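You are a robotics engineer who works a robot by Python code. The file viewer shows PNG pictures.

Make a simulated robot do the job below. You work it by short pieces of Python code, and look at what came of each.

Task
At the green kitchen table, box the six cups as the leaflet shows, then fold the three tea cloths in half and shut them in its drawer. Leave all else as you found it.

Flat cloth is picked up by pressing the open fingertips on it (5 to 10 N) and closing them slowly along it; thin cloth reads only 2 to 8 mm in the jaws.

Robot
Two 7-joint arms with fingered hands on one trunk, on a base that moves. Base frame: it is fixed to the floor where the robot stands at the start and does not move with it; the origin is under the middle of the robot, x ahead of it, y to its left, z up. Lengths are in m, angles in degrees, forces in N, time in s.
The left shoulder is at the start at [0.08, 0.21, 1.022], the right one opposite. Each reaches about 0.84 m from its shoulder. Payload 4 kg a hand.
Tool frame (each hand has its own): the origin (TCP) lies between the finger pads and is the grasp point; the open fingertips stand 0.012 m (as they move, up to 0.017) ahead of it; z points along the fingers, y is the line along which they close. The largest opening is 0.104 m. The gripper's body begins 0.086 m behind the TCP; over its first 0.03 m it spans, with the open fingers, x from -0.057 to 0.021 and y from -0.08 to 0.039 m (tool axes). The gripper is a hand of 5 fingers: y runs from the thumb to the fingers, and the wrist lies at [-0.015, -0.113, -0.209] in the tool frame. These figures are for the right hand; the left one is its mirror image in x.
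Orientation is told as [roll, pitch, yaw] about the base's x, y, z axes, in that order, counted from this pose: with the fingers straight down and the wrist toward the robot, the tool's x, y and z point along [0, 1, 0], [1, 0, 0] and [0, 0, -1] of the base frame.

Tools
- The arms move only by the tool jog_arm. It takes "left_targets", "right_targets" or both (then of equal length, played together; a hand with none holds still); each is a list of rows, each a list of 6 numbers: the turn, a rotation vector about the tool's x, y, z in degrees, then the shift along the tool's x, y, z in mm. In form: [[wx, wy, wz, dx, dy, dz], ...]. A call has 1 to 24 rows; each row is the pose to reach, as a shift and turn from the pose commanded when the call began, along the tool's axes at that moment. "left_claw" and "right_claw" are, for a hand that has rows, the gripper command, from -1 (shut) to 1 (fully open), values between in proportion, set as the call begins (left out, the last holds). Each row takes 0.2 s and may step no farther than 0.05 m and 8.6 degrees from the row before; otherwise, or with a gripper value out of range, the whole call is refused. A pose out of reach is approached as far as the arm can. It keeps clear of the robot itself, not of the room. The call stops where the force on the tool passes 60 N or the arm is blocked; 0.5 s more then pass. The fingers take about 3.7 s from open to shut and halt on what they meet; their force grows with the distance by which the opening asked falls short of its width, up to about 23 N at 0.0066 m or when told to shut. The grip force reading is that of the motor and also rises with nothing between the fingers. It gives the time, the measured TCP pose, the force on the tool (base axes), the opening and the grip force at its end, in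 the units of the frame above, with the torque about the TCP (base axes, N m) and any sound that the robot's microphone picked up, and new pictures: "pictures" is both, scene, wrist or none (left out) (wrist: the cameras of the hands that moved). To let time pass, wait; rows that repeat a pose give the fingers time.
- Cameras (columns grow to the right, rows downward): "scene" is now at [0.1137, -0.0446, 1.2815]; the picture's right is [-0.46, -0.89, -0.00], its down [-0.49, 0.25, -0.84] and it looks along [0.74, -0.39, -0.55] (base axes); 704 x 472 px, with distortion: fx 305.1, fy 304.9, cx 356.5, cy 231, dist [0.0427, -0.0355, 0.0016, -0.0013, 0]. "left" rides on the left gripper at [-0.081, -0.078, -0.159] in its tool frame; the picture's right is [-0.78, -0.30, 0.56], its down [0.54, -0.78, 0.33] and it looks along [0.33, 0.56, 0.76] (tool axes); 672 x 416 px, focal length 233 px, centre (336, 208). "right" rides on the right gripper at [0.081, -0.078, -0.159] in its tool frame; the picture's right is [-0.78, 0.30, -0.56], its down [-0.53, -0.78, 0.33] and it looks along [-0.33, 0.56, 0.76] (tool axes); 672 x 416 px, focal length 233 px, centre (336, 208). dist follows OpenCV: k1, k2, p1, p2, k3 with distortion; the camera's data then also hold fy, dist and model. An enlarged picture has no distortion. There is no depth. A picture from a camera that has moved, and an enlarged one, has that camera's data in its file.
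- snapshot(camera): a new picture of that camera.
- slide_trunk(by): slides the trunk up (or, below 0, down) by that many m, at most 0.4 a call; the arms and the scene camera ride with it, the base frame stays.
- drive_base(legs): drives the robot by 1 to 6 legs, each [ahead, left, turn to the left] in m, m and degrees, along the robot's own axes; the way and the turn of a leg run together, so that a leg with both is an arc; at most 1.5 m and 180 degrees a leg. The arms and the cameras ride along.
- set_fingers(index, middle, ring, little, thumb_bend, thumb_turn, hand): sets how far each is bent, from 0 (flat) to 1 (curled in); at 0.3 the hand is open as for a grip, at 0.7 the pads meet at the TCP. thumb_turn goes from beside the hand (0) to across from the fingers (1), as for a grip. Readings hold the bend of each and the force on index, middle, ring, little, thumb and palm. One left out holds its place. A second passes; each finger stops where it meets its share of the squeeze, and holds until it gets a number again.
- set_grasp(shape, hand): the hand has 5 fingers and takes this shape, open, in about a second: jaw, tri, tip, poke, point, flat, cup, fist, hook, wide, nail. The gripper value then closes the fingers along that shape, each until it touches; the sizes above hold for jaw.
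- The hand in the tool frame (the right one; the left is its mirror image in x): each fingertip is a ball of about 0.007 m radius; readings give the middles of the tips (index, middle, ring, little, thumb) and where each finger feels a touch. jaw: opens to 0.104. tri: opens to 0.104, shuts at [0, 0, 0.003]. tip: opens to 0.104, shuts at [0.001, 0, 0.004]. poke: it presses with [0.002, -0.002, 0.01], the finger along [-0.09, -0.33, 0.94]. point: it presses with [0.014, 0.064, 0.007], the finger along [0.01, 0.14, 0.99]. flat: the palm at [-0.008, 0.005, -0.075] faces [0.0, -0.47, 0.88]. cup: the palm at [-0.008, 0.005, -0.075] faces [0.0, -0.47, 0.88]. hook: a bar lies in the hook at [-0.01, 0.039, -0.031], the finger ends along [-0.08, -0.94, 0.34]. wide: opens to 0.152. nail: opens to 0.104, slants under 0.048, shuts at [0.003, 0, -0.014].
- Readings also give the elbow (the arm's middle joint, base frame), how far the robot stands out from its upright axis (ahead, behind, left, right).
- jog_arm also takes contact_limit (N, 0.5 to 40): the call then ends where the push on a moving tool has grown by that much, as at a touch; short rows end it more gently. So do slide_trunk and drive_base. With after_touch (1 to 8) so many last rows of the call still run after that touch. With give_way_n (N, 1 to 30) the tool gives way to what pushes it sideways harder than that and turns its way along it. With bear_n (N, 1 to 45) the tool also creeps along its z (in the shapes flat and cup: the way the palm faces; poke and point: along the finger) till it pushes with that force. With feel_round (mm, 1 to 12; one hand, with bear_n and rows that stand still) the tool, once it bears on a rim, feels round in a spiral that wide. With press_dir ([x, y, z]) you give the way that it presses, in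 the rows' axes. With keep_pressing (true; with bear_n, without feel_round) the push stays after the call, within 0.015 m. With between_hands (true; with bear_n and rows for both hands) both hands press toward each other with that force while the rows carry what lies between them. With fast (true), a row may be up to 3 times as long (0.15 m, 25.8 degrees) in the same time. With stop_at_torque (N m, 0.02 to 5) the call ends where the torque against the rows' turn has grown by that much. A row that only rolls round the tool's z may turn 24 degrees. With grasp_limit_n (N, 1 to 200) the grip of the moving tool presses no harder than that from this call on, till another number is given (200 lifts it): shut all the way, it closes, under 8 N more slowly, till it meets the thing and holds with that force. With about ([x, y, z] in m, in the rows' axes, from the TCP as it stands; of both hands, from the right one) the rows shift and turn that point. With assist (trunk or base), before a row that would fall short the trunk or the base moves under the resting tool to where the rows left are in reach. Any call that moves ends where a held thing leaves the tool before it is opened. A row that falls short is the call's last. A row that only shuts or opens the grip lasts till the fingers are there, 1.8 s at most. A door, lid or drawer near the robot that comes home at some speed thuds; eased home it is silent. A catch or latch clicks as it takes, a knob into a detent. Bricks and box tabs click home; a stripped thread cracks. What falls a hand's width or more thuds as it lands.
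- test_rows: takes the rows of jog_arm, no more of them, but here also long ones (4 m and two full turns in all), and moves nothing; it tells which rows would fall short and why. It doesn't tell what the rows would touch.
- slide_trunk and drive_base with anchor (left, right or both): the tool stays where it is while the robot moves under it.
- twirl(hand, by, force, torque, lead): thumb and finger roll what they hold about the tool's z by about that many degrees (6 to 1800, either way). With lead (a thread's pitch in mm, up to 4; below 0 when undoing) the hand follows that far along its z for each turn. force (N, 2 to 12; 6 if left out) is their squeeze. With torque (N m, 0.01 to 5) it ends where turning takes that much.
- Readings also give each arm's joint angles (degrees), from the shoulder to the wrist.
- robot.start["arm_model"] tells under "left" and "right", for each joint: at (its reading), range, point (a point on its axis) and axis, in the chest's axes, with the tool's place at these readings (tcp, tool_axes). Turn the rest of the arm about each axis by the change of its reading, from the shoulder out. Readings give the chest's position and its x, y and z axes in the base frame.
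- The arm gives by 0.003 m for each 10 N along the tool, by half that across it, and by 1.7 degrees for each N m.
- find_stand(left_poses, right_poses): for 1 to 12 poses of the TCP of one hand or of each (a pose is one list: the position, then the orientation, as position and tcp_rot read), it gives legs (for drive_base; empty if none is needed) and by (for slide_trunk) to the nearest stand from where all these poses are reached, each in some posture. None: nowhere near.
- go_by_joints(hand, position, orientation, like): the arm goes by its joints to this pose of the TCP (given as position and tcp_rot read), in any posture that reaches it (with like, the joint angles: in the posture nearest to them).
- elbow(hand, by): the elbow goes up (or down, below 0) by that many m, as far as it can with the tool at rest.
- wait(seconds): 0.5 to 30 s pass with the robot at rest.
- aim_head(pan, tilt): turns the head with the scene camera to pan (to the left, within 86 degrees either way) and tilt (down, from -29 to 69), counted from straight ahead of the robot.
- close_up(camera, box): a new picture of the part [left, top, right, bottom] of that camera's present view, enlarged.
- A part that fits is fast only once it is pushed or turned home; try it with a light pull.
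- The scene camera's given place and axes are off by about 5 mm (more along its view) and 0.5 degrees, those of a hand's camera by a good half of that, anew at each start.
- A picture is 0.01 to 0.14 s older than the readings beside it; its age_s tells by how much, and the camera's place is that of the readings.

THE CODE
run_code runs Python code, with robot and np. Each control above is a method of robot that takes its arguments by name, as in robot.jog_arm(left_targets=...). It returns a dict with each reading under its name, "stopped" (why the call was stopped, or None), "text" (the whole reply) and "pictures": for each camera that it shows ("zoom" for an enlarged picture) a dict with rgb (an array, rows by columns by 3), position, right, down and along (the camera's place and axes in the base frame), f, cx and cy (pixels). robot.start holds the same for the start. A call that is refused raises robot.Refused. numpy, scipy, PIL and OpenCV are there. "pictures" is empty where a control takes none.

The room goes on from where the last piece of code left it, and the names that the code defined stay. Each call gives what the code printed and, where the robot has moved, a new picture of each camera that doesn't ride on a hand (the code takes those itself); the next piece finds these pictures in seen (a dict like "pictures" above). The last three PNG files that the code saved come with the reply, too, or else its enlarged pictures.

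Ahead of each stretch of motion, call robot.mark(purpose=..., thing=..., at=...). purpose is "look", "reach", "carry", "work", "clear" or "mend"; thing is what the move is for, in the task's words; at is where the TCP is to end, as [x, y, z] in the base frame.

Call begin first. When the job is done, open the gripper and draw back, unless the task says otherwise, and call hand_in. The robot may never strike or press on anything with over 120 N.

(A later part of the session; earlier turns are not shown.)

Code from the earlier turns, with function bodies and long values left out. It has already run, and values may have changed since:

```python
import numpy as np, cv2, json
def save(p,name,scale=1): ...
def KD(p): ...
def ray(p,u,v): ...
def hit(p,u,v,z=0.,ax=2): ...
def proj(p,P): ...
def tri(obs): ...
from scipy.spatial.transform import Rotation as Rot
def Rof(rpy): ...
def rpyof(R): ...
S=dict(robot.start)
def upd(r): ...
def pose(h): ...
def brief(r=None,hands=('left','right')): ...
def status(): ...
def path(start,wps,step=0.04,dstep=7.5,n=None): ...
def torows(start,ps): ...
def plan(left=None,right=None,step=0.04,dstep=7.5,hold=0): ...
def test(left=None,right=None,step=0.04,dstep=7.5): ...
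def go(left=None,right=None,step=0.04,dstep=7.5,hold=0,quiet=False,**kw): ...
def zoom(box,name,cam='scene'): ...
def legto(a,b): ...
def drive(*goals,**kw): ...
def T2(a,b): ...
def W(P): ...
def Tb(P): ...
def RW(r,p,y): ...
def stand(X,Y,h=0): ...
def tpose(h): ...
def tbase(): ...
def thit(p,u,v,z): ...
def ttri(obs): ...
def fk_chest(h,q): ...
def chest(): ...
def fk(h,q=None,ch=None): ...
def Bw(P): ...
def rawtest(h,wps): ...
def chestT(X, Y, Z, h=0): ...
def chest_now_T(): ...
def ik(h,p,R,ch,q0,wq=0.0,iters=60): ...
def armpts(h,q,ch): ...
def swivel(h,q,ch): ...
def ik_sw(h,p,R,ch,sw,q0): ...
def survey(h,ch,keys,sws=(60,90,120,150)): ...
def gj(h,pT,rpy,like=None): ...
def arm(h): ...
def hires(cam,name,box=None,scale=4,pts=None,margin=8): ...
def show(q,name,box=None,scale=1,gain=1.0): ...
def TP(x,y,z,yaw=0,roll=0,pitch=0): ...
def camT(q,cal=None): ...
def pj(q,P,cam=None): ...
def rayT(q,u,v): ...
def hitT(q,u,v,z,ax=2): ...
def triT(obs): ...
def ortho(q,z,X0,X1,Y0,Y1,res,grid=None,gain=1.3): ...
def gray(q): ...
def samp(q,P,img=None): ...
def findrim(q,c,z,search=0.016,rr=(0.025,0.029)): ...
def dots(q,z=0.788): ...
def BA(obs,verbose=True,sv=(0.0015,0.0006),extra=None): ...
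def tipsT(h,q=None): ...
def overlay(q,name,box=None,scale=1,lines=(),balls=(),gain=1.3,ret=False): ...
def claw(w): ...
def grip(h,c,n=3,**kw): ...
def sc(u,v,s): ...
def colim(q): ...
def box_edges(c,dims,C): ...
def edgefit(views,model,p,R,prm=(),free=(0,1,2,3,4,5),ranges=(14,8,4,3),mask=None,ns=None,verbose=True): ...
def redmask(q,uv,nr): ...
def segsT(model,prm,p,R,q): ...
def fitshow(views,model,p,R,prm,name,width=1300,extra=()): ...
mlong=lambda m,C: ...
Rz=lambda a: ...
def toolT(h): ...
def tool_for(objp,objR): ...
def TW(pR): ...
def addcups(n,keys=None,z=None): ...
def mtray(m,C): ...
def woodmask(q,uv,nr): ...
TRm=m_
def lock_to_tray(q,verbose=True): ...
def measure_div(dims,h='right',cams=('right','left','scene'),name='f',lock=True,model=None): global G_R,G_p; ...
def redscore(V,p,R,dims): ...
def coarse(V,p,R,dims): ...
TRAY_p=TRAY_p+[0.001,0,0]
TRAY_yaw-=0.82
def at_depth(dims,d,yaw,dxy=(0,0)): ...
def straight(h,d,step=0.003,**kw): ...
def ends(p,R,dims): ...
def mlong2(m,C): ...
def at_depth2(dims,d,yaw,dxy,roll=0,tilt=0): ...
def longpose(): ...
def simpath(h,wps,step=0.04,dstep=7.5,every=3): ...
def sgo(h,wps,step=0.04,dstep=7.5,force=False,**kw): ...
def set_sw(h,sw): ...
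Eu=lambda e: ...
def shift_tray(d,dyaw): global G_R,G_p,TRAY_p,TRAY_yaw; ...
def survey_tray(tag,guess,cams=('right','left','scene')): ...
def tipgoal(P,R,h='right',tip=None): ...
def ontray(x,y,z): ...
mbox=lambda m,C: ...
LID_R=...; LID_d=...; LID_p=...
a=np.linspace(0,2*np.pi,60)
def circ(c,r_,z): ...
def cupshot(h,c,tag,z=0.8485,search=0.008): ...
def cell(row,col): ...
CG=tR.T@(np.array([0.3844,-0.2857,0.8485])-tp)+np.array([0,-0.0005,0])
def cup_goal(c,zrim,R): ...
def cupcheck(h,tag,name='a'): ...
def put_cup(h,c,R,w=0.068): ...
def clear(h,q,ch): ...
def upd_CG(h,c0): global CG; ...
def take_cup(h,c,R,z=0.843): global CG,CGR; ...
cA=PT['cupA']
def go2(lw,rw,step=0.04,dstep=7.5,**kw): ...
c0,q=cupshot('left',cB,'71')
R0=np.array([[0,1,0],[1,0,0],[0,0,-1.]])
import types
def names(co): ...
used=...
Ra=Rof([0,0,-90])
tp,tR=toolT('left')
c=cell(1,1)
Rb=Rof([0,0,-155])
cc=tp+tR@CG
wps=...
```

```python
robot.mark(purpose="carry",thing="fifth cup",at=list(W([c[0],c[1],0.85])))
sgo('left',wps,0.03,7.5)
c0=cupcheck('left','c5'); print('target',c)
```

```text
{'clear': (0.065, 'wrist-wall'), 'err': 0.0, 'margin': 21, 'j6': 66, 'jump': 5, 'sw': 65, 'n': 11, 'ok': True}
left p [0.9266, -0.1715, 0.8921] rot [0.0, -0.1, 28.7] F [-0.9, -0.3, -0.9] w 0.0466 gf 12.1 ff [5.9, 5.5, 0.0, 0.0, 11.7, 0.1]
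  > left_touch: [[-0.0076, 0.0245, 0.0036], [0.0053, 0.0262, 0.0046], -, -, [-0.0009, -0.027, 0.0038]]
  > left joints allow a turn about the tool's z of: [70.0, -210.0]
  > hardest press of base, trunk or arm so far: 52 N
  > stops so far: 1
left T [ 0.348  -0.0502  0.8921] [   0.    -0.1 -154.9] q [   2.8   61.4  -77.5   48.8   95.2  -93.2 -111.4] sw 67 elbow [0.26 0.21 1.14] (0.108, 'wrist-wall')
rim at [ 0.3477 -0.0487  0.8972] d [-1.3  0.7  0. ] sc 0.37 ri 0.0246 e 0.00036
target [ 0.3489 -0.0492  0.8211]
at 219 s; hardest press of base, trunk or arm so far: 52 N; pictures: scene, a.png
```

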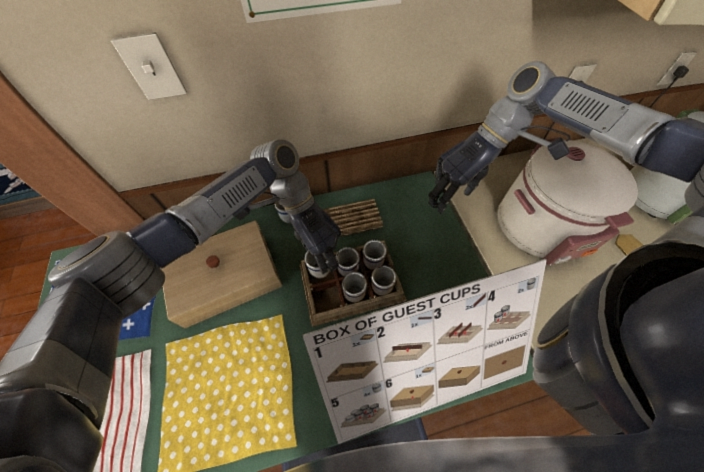

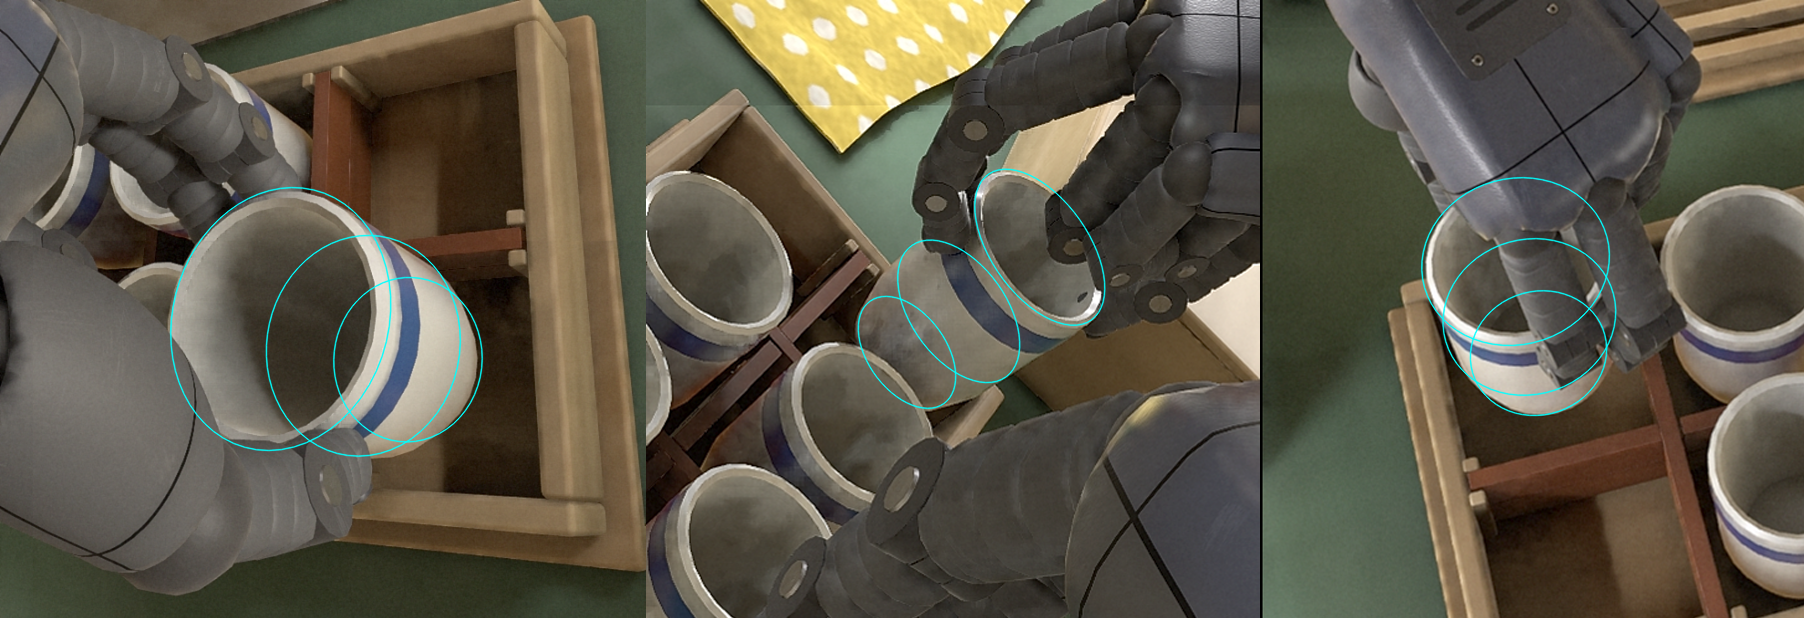

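```python
upd_CG('left',c0)
sgo('left',[cup_goal(c,0.887,Rb)],step=0.012)
put_cup('left',c,Rb,0.064)
tp,tR=toolT('left')
RA=Rof([20,0,-85]); offA=RA@np.array([0,0,0.0035]); offA[2]=0
hov=np.array([cA[0],cA[1],0.874])-offA
wps=[TW((tp+[0,0,0.035],tR)),TW((np.array([0.43,-0.03,0.895]),Rof([8,0,-128]))),TW((np.array([0.52,-0.005,0.892]),Rof([18,0,-95]))),TW((hov,RA))]
print(simpath('left',wps,0.03,7.5,2))
```

```text
{'clear': (0.106, 'wrist-wall'), 'err': 0.0, 'margin': 23, 'j6': 92, 'jump': 0, 'sw': 67, 'n': 1, 'ok': True}
left p [0.9254, -0.1713, 0.8818] rot [0.1, 0.0, 28.5] F [-0.2, 0.0, -1.1] w 0.0466 gf 11.9 ff [5.9, 5.5, 0.0, 0.0, 11.6, 0.0]
  > left_touch: [[-0.0078, 0.0253, 0.0036], [0.0064, 0.026, 0.0038], -, -, [-0.001, -0.0265, 0.0035]]
  > left joints allow a turn about the tool's z of: [70.0, -210.0]
  > hardest press of base, trunk or arm so far: 52 N
  > stops so far: 1
left T [ 0.3491 -0.0505  0.8818] [   0.1   -0.  -155.1] q [   2.1   60.7  -77.4   47.1   94.6  -92.5 -112.9] sw 66 elbow [0.26 0.21 1.14] (0.107, 'wrist-wall')
{'clear': (0.106, 'wrist-wall'), 'err': 0.0, 'margin': 23, 'j6': 90, 'jump': 1, 'sw': 67, 'n': 5, 'ok': True}
left p [0.9255, -0.1706, 0.8509] rot [0.2, 0.1, 28.3] F [0.0, -0.4, 2.7] w 0.0463 gf 12.0 ff [6.1, 5.7, 0.1, 0.1, 11.7, 0.0]
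  > left_touch: [[-0.0072, 0.0256, 0.0045], [0.006, 0.0261, 0.0046], -, -, [-0.0011, -0.0275, 0.0029]]
  > left joints allow a turn about the tool's z of: [60.0, -300.0]
  > hardest press of base, trunk or arm so far: 52 N
  > stops so far: 1
left T [ 0.349  -0.0512  0.8509] [   0.2    0.1 -155.3] q [  -0.5   58.5  -77.2   41.6   93.3  -90.2 -117.2] sw 66 elbow [0.25 0.2  1.13] (0.108, 'wrist-wall')
rim z 0.8559949866919687
left p [0.9254, -0.1711, 0.8498] rot [0.2, 0.1, 28.3] F [-0.5, -0.7, -0.1] w 0.0636 gf 0.1 ff [0.0, 0.0, 0.1, 0.0, 0.0, 0.0]
  > left_mean force: [-0.26, -0.55, 0.75]
  > right_mean force: [0.68, -0.27, -0.78]
  > left joints allow a turn about the tool's z of: [60.0, -300.0]
  > hardest press of base, trunk or arm so far: 52 N
  > stops so far: 1
1 [ 0.367 -0.046  0.887] [   2.    0. -149.] [   4.   61.  -75.   47.   94.  -91. -111.] e0.000 sw65 (0.097, 'wrist-wall')
3 [ 0.409 -0.035  0.892] [   6.    0. -135.] [   9.   60.  -72.   47.   94.  -84. -106.] e0.000 sw62 (0.081, 'wrist-wall')
5 [ 0.45  -0.024  0.894] [  10.    0. -121.] [  13.   59.  -71.   48.   92.  -75. -100.] e0.000 sw60 (0.076, 'wrist-wall')
7 [ 0.489 -0.014  0.893] [  15.    1. -106.] [ 17.  57. -70.  51.  88. -65. -91.] e0.000 sw58 (0.08, 'wrist-wall')
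9 [ 0.531 -0.003  0.887] [ 19.   0. -92.] [ 18.  56. -70.  50.  83. -53. -82.] e0.000 sw57 (0.06, 'hand-wall')
10 [0.557 0.002 0.874] [ 20.   0. -85.] [ 15.  56. -69.  45.  82. -47. -79.] e0.000 sw58 (0.039, 'hand-wall')
{'clear': (0.039, 'hand-wall'), 'err': 0.0, 'margin': 22, 'j6': 47, 'jump': 6, 'sw': 58, 'n': 11, 'ok': True}
at 223 s; hardest press of base, trunk or arm so far: 52 N; pictures: scene
```

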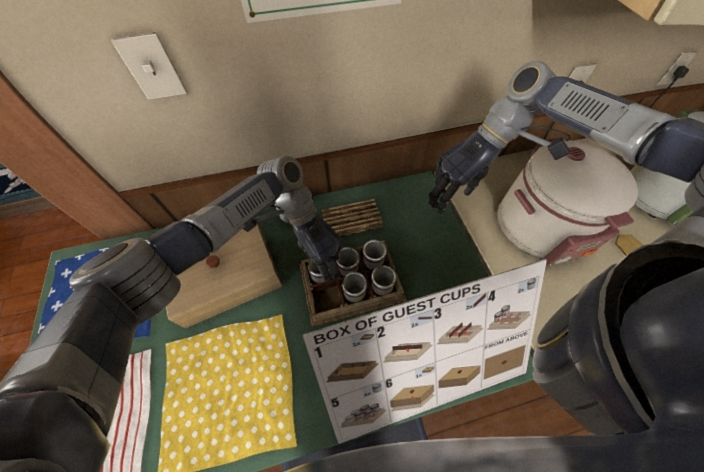

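```python
robot.mark(purpose="reach",thing="sixth cup",at=list(W([cA[0],cA[1],0.841])))
sgo('left',wps,0.03,7.5,left_claw=claw(0.072))
c0,q=cupshot('left',cA,'c6')
L=[c0+np.stack([0.028*np.cos(a),0.028*np.sin(a),0*a],1)]
overlay(q,'a',None,700/q['rgb'].shape[0],L); print(tipsT('left'))
```

```text
{'clear': (0.039, 'hand-wall'), 'err': 0.0, 'margin': 22, 'j6': 47, 'jump': 6, 'sw': 58, 'n': 11, 'ok': True}
left p [0.7213, -0.237, 0.8736] rot [19.8, 0.1, 98.8] F [-0.3, 0.1, 0.0] w 0.071 gf 0.1 ff [0.0, 0.0, 0.0, 0.0, 0.0, 0.0]
  > left joints allow a turn about the tool's z of: [40.0, -170.0]
  > hardest press of base, trunk or arm so far: 52 N
  > stops so far: 1
left T [0.5569 0.0024 0.8736] [ 19.8   0.1 -84.8] q [ 15.8  56.5 -70.1  45.8  82.1 -46.9 -77.7] sw 59 elbow [0.23 0.26 1.12] (0.04, 'hand-wall')
left cup at [0.5572 0.0021 0.8485] d [-1.   0.4  0. ] sc 0.39 ri 0.0242 e 0.00010
[[ 0.5542 -0.0415  0.8665]
 [ 0.5699 -0.0399  0.8723]
 [ 0.5605  0.0106  0.9349]
 [ 0.5688  0.0115  0.9439]
 [ 0.5542  0.047   0.8711]]
at 226 s; hardest press of base, trunk or arm so far: 52 N; pictures: scene, a.png
```

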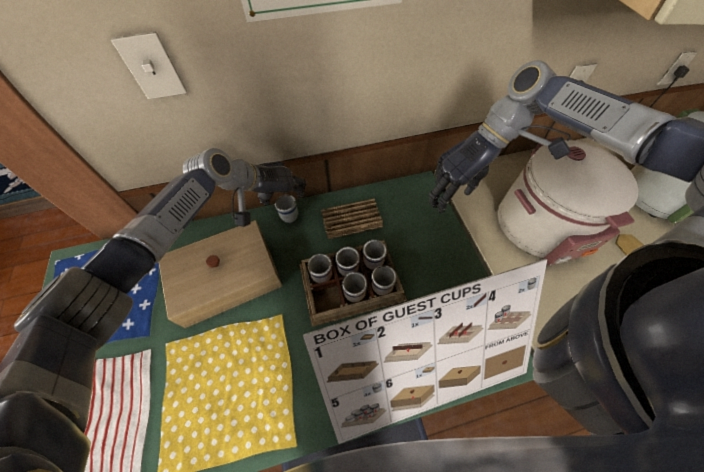

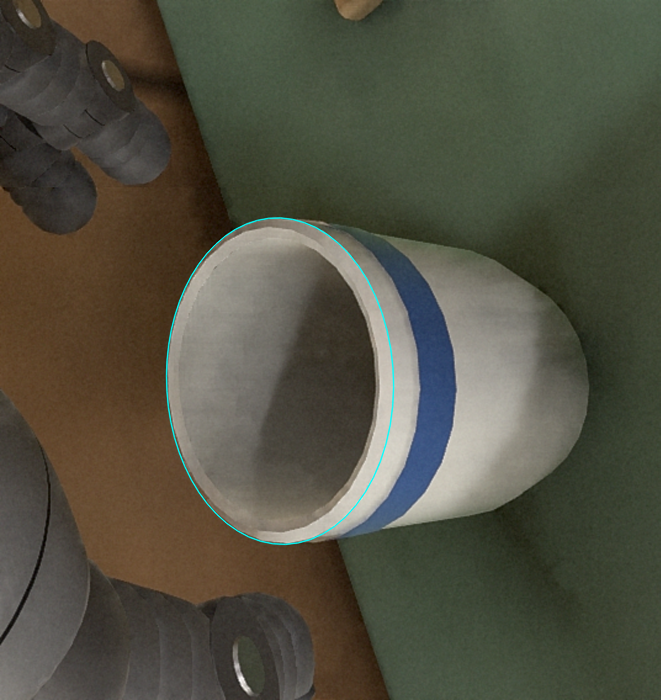

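```python
take_cup('left',c0,RA,z=0.841)
tp,tR=toolT('left'); c=cell(-1,1); RB2=Rof([20,0,-142])
cc=tp+tR@CG
wps=[cup_goal((cc[0]-0.003,cc[1]),0.885,RA),cup_goal((0.50,0.0),0.925,Rof([20,0,-95])),cup_goal((0.40,-0.01),0.938,Rof([20,0,-115])),cup_goal((c[0]+0.008,c[1]+0.008),0.935,Rof([20,0,-138])),cup_goal(c,0.897,RB2)]
s=simpath('left',wps,0.035,7.5,2); print(s)
if s['ok']:
    robot.mark(purpose="carry",thing="sixth cup",at=list(W([c[0],c[1],0.85])))
    sgo('left',wps,0.035,7.5)
    c0=cupcheck('left','c6b'); print('target',c)
```

```text
{'clear': (0.039, 'hand-wall'), 'err': 0.0, 'margin': 37, 'j6': 44, 'jump': 2, 'sw': 58, 'n': 3, 'ok': True}
left p [0.7223, -0.237, 0.8409] rot [19.9, 0.1, 98.8] F [-0.5, 0.8, 0.6] w 0.071 gf 0.1 ff [0.1, 0.0, 0.0, 0.0, 0.0, 0.1]
  > left joints allow a turn about the tool's z of: [30.0, -160.0]
  > hardest press of base, trunk or arm so far: 52 N
  > stops so far: 1
left T [0.5559 0.0025 0.8409] [ 19.9   0.1 -84.8] q [ 13.1  54.  -68.   40.1  83.8 -44.3 -83.7] sw 57 elbow [0.23 0.25 1.11] (0.04, 'hand-wall')
left p [0.7219, -0.2365, 0.8411] rot [19.9, 0.1, 98.7] F [-0.8, 0.7, 0.6] w 0.0463 gf 11.8 ff [5.5, 6.1, 0.0, 0.0, 11.3, 0.1]
  > left_mean force: [-0.66, 0.85, 0.6]
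  > left_touch: [[-0.0065, 0.0262, 0.005], [0.0076, 0.026, 0.0042], -, -, [-0.0003, -0.0265, 0.0028]]
  > right_mean force: [0.87, -0.2, -0.78]
  > left joints allow a turn about the tool's z of: [30.0, -160.0]
  > hardest press of base, trunk or arm so far: 52 N
  > stops so far: 1
[[-0.0086, 0.0302, 0.0042], [0.0077, 0.0293, 0.0036], [0.0253, -0.0061, -0.0632], [0.036, -0.0073, -0.0683], [-0.0002, -0.032, 0.0029]]
1 [0.53  0.001 0.895] [ 20.   0. -89.] [ 21.  56. -72.  55.  80. -51. -76.] e0.000 sw58 (0.064, 'hand-wall')
3 [ 0.472 -0.004  0.921] [  20.    0. -100.] [ 28.  54. -75.  70.  81. -59. -79.] e0.000 sw57 (0.118, 'hand-wall')
5 [ 0.406 -0.01   0.93 ] [  20.    0. -113.] [ 34.  52. -78.  80.  83. -66. -85.] e0.000 sw56 (0.165, 'wrist-wall')
7 [ 0.343 -0.026  0.929] [  20.    0. -126.] [ 36.  50. -83.  88.  84. -71. -90.] e0.000 sw56 (0.135, 'hand-leaf')
9 [ 0.284 -0.043  0.921] [  20.   -0. -139.] [ 36.  48. -87.  93.  85. -74. -95.] e0.000 sw55 (0.085, 'hand-leaf')
10 [ 0.277 -0.05   0.89 ] [  20.    0. -142.] [  34.   46.  -89.   88.   84.  -72. -101.] e0.000 sw55 (0.092, 'hand-leaf')
{'clear': (0.042, 'hand-wall'), 'err': 0.0, 'margin': 41, 'j6': 47, 'jump': 9, 'sw': 55, 'n': 11, 'ok': True}
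{'clear': (0.042, 'hand-wall'), 'err': 0.0, 'margin': 41, 'j6': 47, 'jump': 9, 'sw': 55, 'n': 11, 'ok': True}
left p [0.9979, -0.1678, 0.8885] rot [20.2, 0.4, 41.5] F [1.1, -0.6, -1.8] w 0.0463 gf 11.9 ff [5.3, 6.1, 0.0, 0.0, 11.3, 0.1]
  > left_touch: [[-0.0057, 0.0264, 0.0044], [0.0086, 0.0262, 0.0039], -, -, [0.0004, -0.0268, 0.0028]]
  > left joints allow a turn about the tool's z of: [190.0, -90.0]
  > hardest press of base, trunk or arm so far: 52 N
  > stops so far: 1
left T [ 0.2766 -0.0495  0.8885] [  20.2    0.4 -142.1] q [  35.1   46.3  -90.6   89.1   84.1  -71.3 -101. ] sw 56 elbow [0.17 0.32 1.08] (0.09, 'hand-leaf')
rim at [ 0.2783 -0.0504  0.8959] d [ 0.3 -0.9  0. ] sc 0.22 ri 0.0245 e 0.00018
target [ 0.2789 -0.0496  0.8211]
at 232 s; hardest press of base, trunk or arm so far: 52 N; pictures: scene, a.png
```

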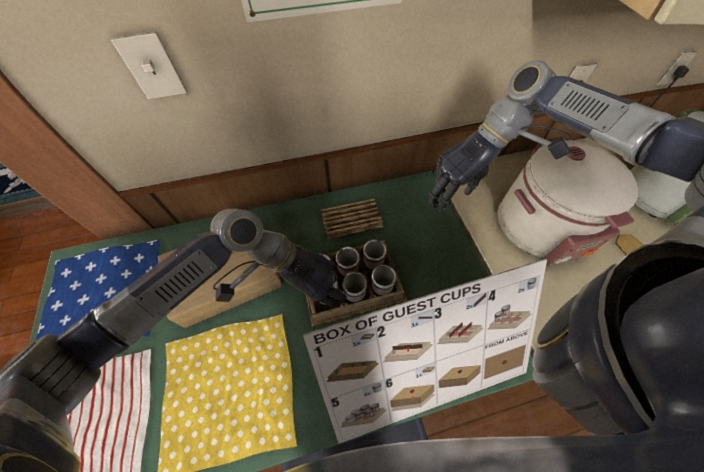

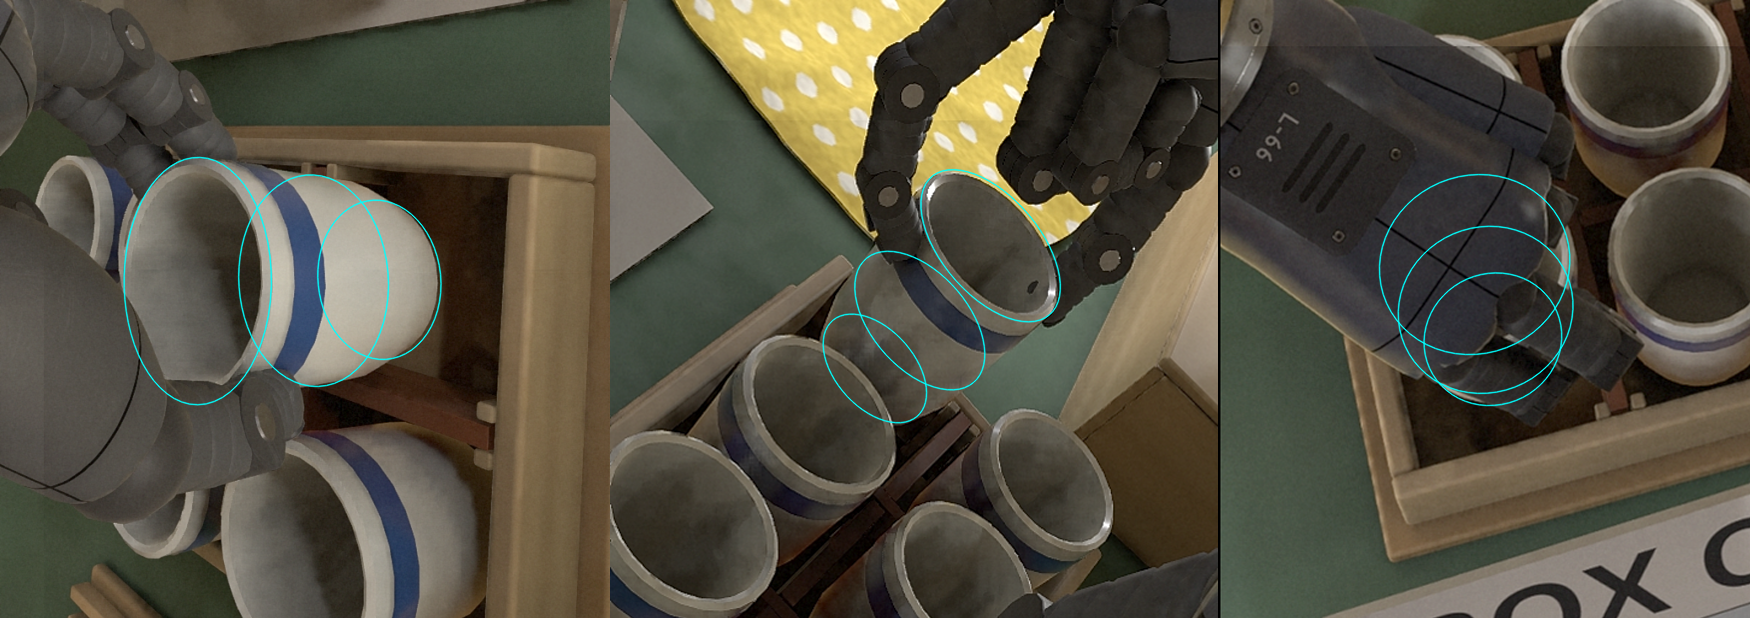

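```python
upd_CG('left',c0)
sgo('left',[cup_goal(c,0.887,RB2)],step=0.012)
put_cup('left',c,RB2,0.062)
print(LID_p,LID_d,Rot.from_matrix(LID_R).as_euler('xyz',degrees=True))
P=[(LID_p[0]+x,LID_p[1]+y,z) for x in(-.13,.13) for y in(-.15,.15) for z in(0.78,0.89)]
qs=hires('scene','sceneLid',pts=P,scale=5); qr=hires('right','rightLid',pts=P,scale=6)
show(qs['rgb'],'a'); show(qr['rgb'],'b')
```

```text
{'clear': (0.096, 'hand-leaf'), 'err': 0.0, 'margin': 44, 'j6': 71, 'jump': 0, 'sw': 56, 'n': 1, 'ok': True}
left p [0.9972, -0.1693, 0.8802] rot [20.0, -0.3, 41.5] F [0.6, -0.4, -0.3] w 0.0463 gf 12.1 ff [5.3, 6.0, 0.0, 0.0, 11.4, 0.0]
  > left_touch: [[-0.0058, 0.0261, 0.0055], [0.0075, 0.0252, 0.0038], -, -, [0.0009, -0.0272, 0.0029]]
  > left joints allow a turn about the tool's z of: [190.0, -90.0]
  > hardest press of base, trunk or arm so far: 52 N
  > stops so far: 1
left T [ 0.2774 -0.048   0.8802] [  20.    -0.3 -142.1] q [  35.3   45.4  -90.7   87.3   84.6  -71.3 -102.8] sw 56 elbow [0.16 0.32 1.08] (0.095, 'hand-leaf')
{'clear': (0.099, 'hand-leaf'), 'err': 0.0, 'margin': 44, 'j6': 69, 'jump': 1, 'sw': 56, 'n': 5, 'ok': True}
left p [0.9975, -0.1675, 0.8484] rot [20.1, -0.3, 41.5] F [-0.6, 0.5, 2.9] w 0.0456 gf 11.9 ff [4.6, 6.7, 0.1, 0.1, 11.7, 0.0]
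  > left_touch: [[-0.0075, 0.0269, 0.005], [0.008, 0.026, 0.004], -, -, [0.0008, -0.0268, 0.0027]]
  > left joints allow a turn about the tool's z of: [190.0, -90.0]
  > hardest press of base, trunk or arm so far: 52 N
  > stops so far: 1
left T [ 0.2769 -0.0498  0.8484] [  20.1   -0.3 -142.1] q [  34.8   42.5  -91.8   82.7   83.3  -69.1 -107.1] sw 55 elbow [0.15 0.31 1.07] (0.109, 'hand-leaf')
rim z 0.8557989262479395
left p [0.9973, -0.1678, 0.8468] rot [20.0, -0.3, 41.5] F [-0.5, 0.6, -0.4] w 0.0631 gf 0.0 ff [0.0, 0.0, 0.0, 0.0, 0.0, 0.1]
  > left_mean force: [-0.5, 0.58, 0.89]
  > right_mean force: [0.6, -0.47, -0.74]
  > left joints allow a turn about the tool's z of: [190.0, -90.0]
  > hardest press of base, trunk or arm so far: 52 N
  > stops so far: 1
[0.4105 0.1824 0.8207] [0.1661 0.236  0.0765] [ 0.      0.     10.4125]
at 235 s; hardest press of base, trunk or arm so far: 52 N; pictures: scene, a.png, b.png
```

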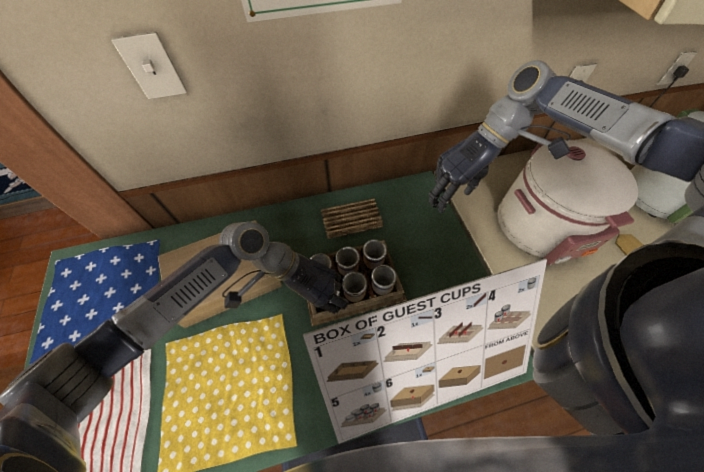

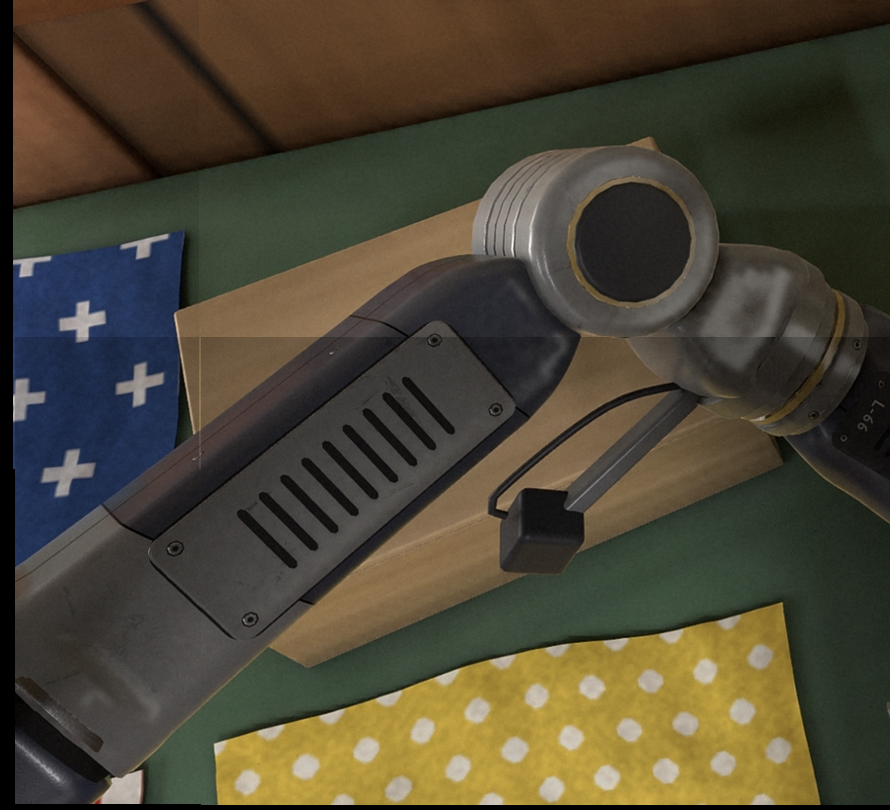

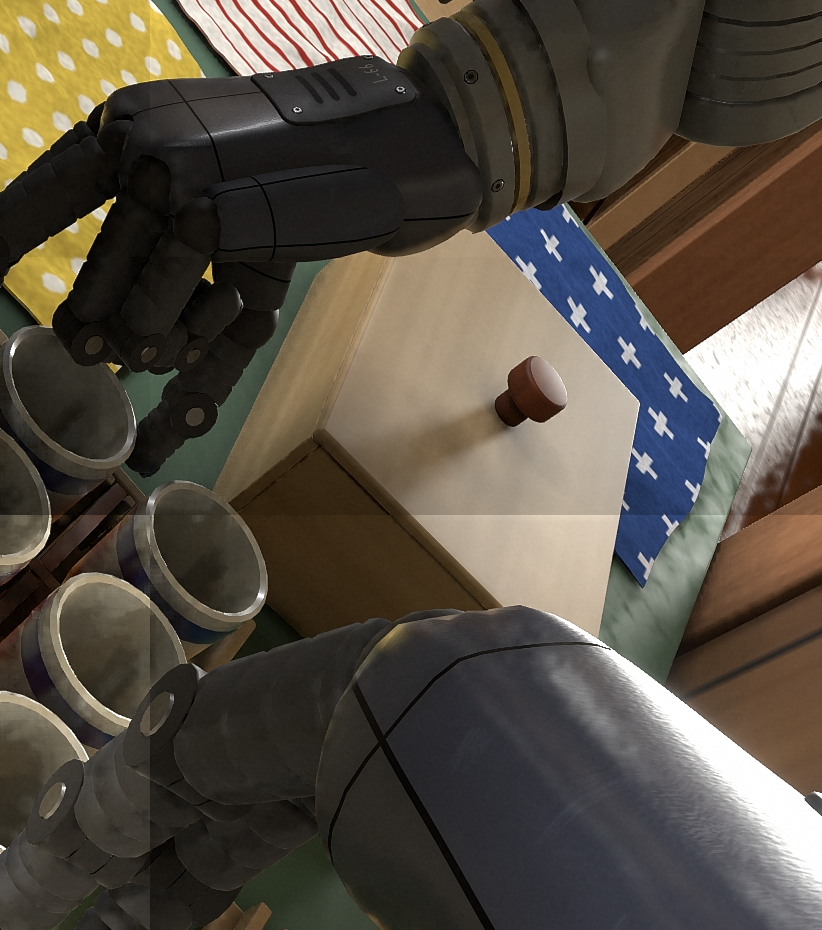

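```python
print(TRm)
kx,ky=LID_p[:2]
def circ(x,y,z,r): return np.stack([x+r*np.cos(a),y+r*np.sin(a),z+0*a],1)
L=[circ(kx,ky,0.859,0.007),circ(kx,ky,0.871,0.013),circ(kx,ky,0.883,0.013)]
u=pj(qr,np.array([[kx,ky,0.87]]))[0]; print(u)
overlay(qr,'a',[u[0]-70,u[1]-70,u[0]+70,u[1]+70],6,L)
```

```text
[0.0001 0.0005]
[522.7663 399.6694]
at 235 s; hardest press of base, trunk or arm so far: 52 N; pictures: a.png
```

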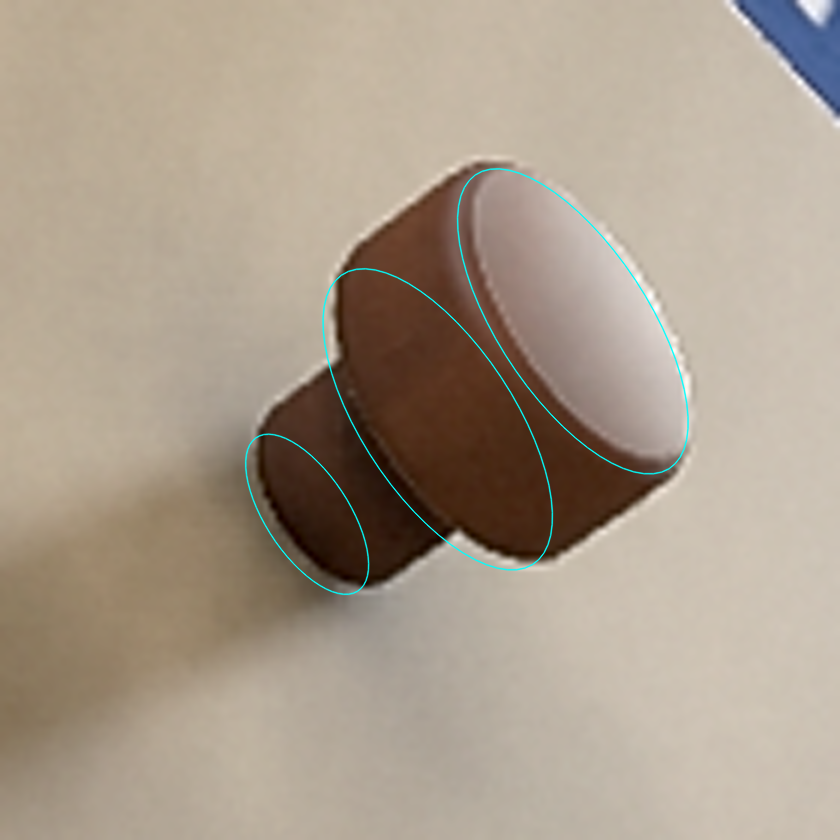

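```python
tp,tR=toolT('left')
RK=Rof([0,0,-100]); RK2=Rof([0,0,-110.06])
kn=np.array([LID_p[0],LID_p[1],0.8795])
wps=[TW((tp+[0,0,0.04],tR)),TW((np.array([0.32,0.03,0.915]),Rof([13,0,-128]))),TW((np.array([0.395,0.155,0.925]),Rof([2,0,-104]))),TW((kn+[0,0,0.026],RK))]
print(simpath('left',wps,0.035,7.5,2))
w2=wps+[TW((kn,RK)),TW((kn+[0,0,0.1],RK)),TW((np.array([TRAY_p[0],TRAY_p[1],0.98]),RK2)),TW((np.array([TRAY_p[0],TRAY_p[1],0.887]),RK2))]
print(simpath('left',w2,0.035,7.5,3))
```

```text
1 [ 0.288 -0.03   0.894] [  18.   -0. -139.] [ 37.  47. -89.  88.  85. -74. -99.] e0.000 sw56 (0.102, 'hand-leaf')
3 [0.317 0.024 0.913] [  14.   -0. -129.] [ 43.  51. -87.  88.  87. -78. -94.] e0.000 sw58 (0.129, 'hand-leaf')
5 [0.349 0.078 0.919] [   9.   -1. -119.] [ 47.  53. -84.  83.  90. -81. -91.] e0.000 sw60 (0.175, 'wrist-wall')
7 [0.381 0.132 0.923] [   4.   -0. -108.] [ 49.  57. -81.  75.  93. -83. -88.] e0.000 sw62 (0.146, 'wrist-wall')
9 [0.411 0.182 0.905] [   0.    0. -100.] [ 48.  58. -79.  63.  94. -84. -90.] e0.000 sw63 (0.119, 'wrist-wall')
{'clear': (0.097, 'hand-leaf'), 'err': 0.0, 'margin': 31, 'j6': 71, 'jump': 7, 'sw': 63, 'n': 10, 'ok': True}
2 [0.305 0.003 0.905] [  15.   -0. -133.] [ 41.  49. -88.  89.  86. -76. -96.] e0.000 sw58 (0.116, 'hand-leaf')
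5 [0.356 0.09  0.92 ] [   8.   -1. -116.] [ 48.  54. -83.  82.  91. -81. -90.] e0.000 sw60 (0.168, 'wrist-wall')
8 [0.406 0.175 0.911] [   1.   -0. -101.] [ 48.  58. -79.  65.  94. -84. -89.] e0.000 sw63 (0.123, 'wrist-wall')
11 [0.411 0.182 0.945] [   0.    0. -100.] [ 48.  62. -77.  67.  96. -87. -86.] e0.000 sw63 (0.119, 'wrist-wall')
14 [0.39  0.117 0.98 ] [   0.    0. -102.] [ 45.  63. -77.  78.  96. -85. -74.] e0.000 sw63 (0.136, 'wrist-wall')
17 [0.359 0.02  0.98 ] [   0.    0. -105.] [ 35.  61. -79.  84.  92. -79. -62.] e0.000 sw62 (0.161, 'wrist-wall')
20 [ 0.328 -0.078  0.98 ] [   0.    0. -109.] [ 20.  62. -79.  84.  89. -73. -52.] e0.000 sw63 (0.116, 'cam-leaf')
23 [ 0.314 -0.119  0.921] [   0.    0. -110.] [ 13.  57. -82.  76.  86. -66. -55.] e0.000 sw63 (0.074, 'cam-leaf')
24 [ 0.314 -0.119  0.887] [   0.    0. -110.] [ 12.  54. -83.  72.  85. -63. -59.] e0.000 sw62 (0.068, 'cam-leaf')
{'clear': (0.068, 'cam-leaf'), 'err': 0.0, 'margin': 26, 'j6': 63, 'jump': 7, 'sw': 62, 'n': 25, 'ok': True}
at 235 s; hardest press of base, trunk or arm so far: 52 N; pictures: none, as the robot has not moved
```

```python
robot.mark(purpose="reach",thing="lid",at=list(W(kn)))
sgo('left',wps,0.035,7.5)
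P=[(kn[0]+x,kn[1]+y,z) for x in(-.035,.035) for y in(-.035,.035) for z in(0.855,0.9)]
q=hires('left','leftKnob',pts=P,scale=5)
L=[circ(kx,ky,0.860,0.007),circ(kx,ky,0.872,0.013),circ(kx,ky,0.883,0.013)]
overlay(q,'a',None,800/q['rgb'].shape[0],L)
P=[(TRAY_p[0]+x,TRAY_p[1]+y,z) for x in(-.095,.095) for y in(-.13,.13) for z in(0.78,0.86)]
qs=hires('scene','sceneTray6',pts=P,scale=6); qr=hires('right','rightTray6',pts=P,scale=4)
show(qs['rgb'],'b'); show(qr['rgb'],'c')
```

```text
{'clear': (0.097, 'hand-leaf'), 'err': 0.0, 'margin': 31, 'j6': 71, 'jump': 7, 'sw': 63, 'n': 10, 'ok': True}
left p [0.8785, -0.4086, 0.9072] rot [0.1, 0.2, 83.7] F [0.4, 0.4, 0.8] w 0.0631 gf 0.1 ff [0.0, 0.1, 0.0, 0.0, 0.0, 0.0]
  > left joints allow a turn about the tool's z of: [100.0, -180.0]
  > hardest press of base, trunk or arm so far: 52 N
  > stops so far: 1
left T [0.4107 0.1835 0.9072] [  0.1   0.2 -99.9] q [ 48.2  58.6 -78.7  63.8  94.  -83.6 -89.5] sw 63 elbow [0.15 0.38 1.13] (0.121, 'wrist-wall')
at 238 s; hardest press of base, trunk or arm so far: 52 N; pictures: scene, a.png, b.png, c.png
```

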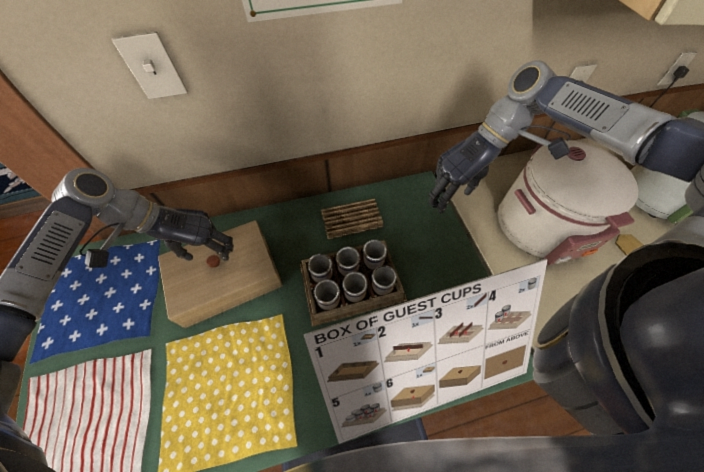

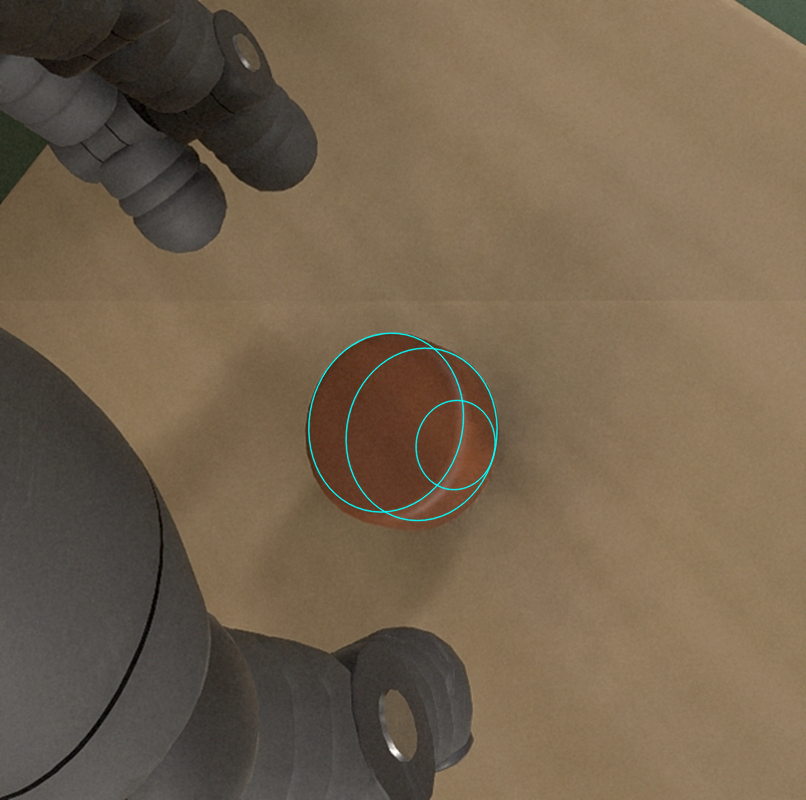

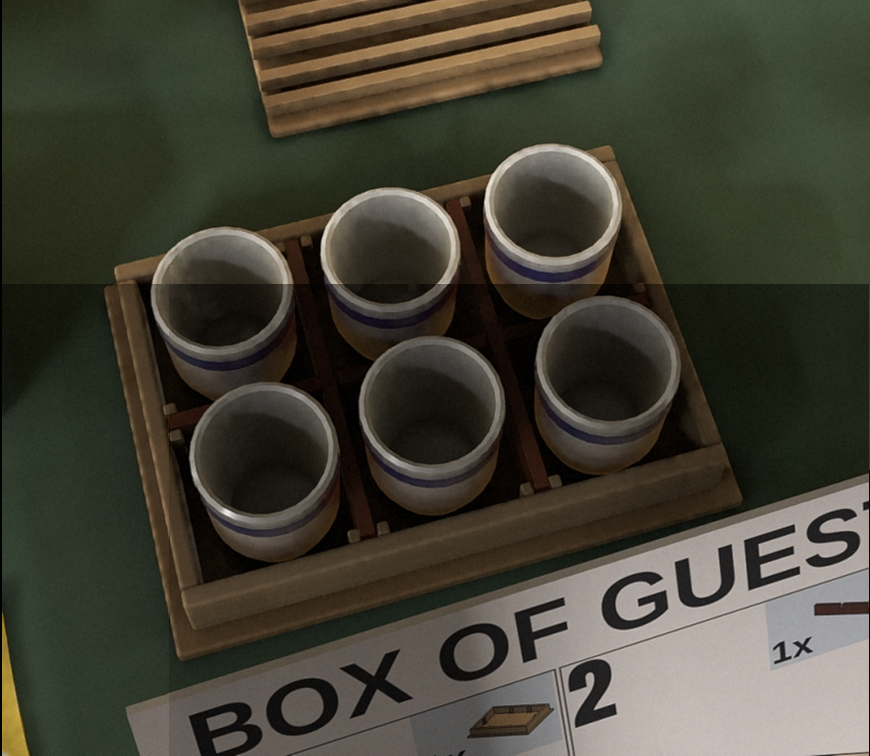

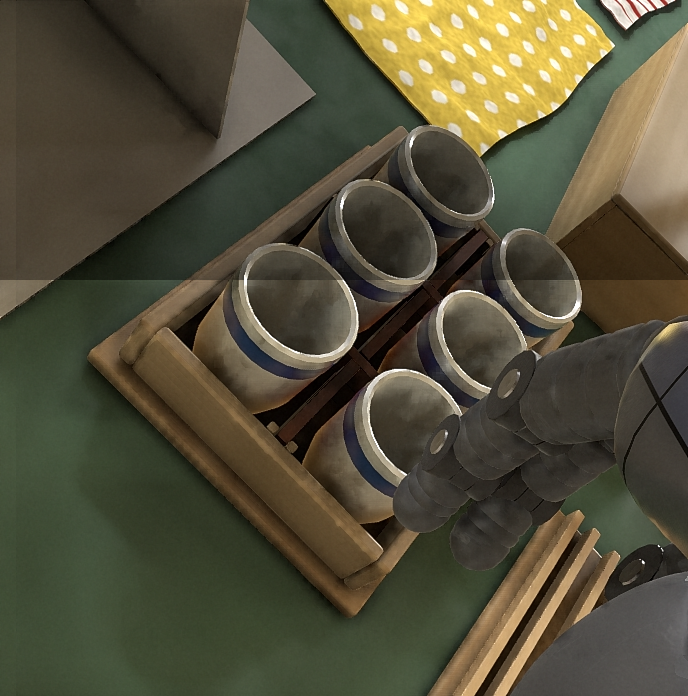

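```python
def mtray2(m,C):
    out=[]
    A_,B_=0.150/2+m[0]/2,0.2205/2+m[1]/2
    P=np.array([[-A_,-B_,0],[A_,-B_,0],[A_,B_,0],[-A_,B_,0],[-A_,-B_,0]]); out+=[(P[i],P[i+1]) for i in range(4)]
    zb=0.7824-0.8211; a2,b2=0.083+m[2]/2,0.118+m[3]/2
    out+=[e for e in box_edges([0,0,zb+0.0038],[2*a2,2*b2,0.0076],C) if abs(e[0][2]-e[1][2])<1e-6 and ((abs(e[0][0]-e[1][0])<1e-6 and (C[0]-e[0][0])*e[0][0]>0) or (abs(e[0][1]-e[1][1])<1e-6 and (C[1]-e[0][1])*e[0][1]>0))]
    return out
for V in([qs],[qr],[qs,qr]):
    tp_,tR_,tm_=edgefit(V,lambda m,C:mtray2([0,0,0,0],C),TRAY_p,Rz(TRAY_yaw),[],free=(0,1,5),mask=woodmask,ranges=(8,5,3,3))
tp2_,tR2_,tm_=edgefit([qs,qr],mtray2,tp_,tR_,[0,0,0,0],free=(0,1,5),mask=woodmask,ranges=(5,3,3))
fitshow([qs,qr],mtray2,tp2_,tR2_,tm_,'t',1000)
kn=np.array([0.4113,0.1833,0.8800])-0.001*RK[:,1]
sgo('left',[TW((kn,RK))],step=0.009,left_claw=claw(0.045))
grip('left',-1,3,grasp_limit_n=22); print(S['left_fingertips'])
```

```text
fit p [ 0.3142 -0.1195  0.8211] rpy [0.   0.   0.35] prm [] n 264 med 0.26
fit p [ 0.3123 -0.1199  0.8211] rpy [0.   0.   0.28] prm [] n 223 med 0.61
fit p [ 0.3142 -0.1195  0.8211] rpy [0.   0.   0.35] prm [] n 479 med 0.49
fit p [ 0.3142 -0.1195  0.8211] rpy [0.   0.   0.36] prm [ 0.     -0.0002 -0.0006 -0.0009] n 485 med 0.26
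{'clear': (0.118, 'wrist-wall'), 'err': 0.0, 'margin': 32, 'j6': 82, 'jump': 1, 'sw': 64, 'n': 4, 'ok': True}
left p [0.8784, -0.4089, 0.8799] rot [0.0, 0.0, 83.5] F [0.4, 2.1, -1.0] w 0.0442 gf 0.1 ff [0.0, 0.0, 0.0, 0.1, 0.0, 0.0]
  > left joints allow a turn about the tool's z of: [90.0, -190.0]
  > hardest press of base, trunk or arm so far: 52 N
  > stops so far: 1
left T [0.4108 0.1837 0.8799] [   0.     0.  -100.1] q [ 46.9  56.3 -78.9  59.9  92.9 -82.1 -93.2] sw 63 elbow [0.15 0.37 1.12] (0.12, 'wrist-wall')
left p [0.8784, -0.4093, 0.88] rot [0.0, 0.0, 83.5] F [0.3, 2.0, -0.5] w 0.0173 gf 16.1 ff [8.5, 6.6, 0.1, 0.0, 15.7, 0.0]
  > left_mean force: [0.28, 2.15, -0.7]
  > left_touch: [[-0.0078, 0.0112, 0.0043], [0.0062, 0.0124, 0.0034], -, -, [-0.0008, -0.0128, 0.0032]]
  > right_mean force: [0.72, -0.55, -0.88]
  > left joints allow a turn about the tool's z of: [90.0, -190.0]
  > hardest press of base, trunk or arm so far: 52 N
  > stops so far: 1
[[-0.0095, 0.0149, 0.0042], [0.0093, 0.0157, 0.0037], [0.0251, -0.0071, -0.0613], [0.036, -0.0067, -0.0679], [-0.0005, -0.0186, 0.0027]]
at 241 s; hardest press of base, trunk or arm so far: 52 N; pictures: scene, t0.png, t1.png
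```

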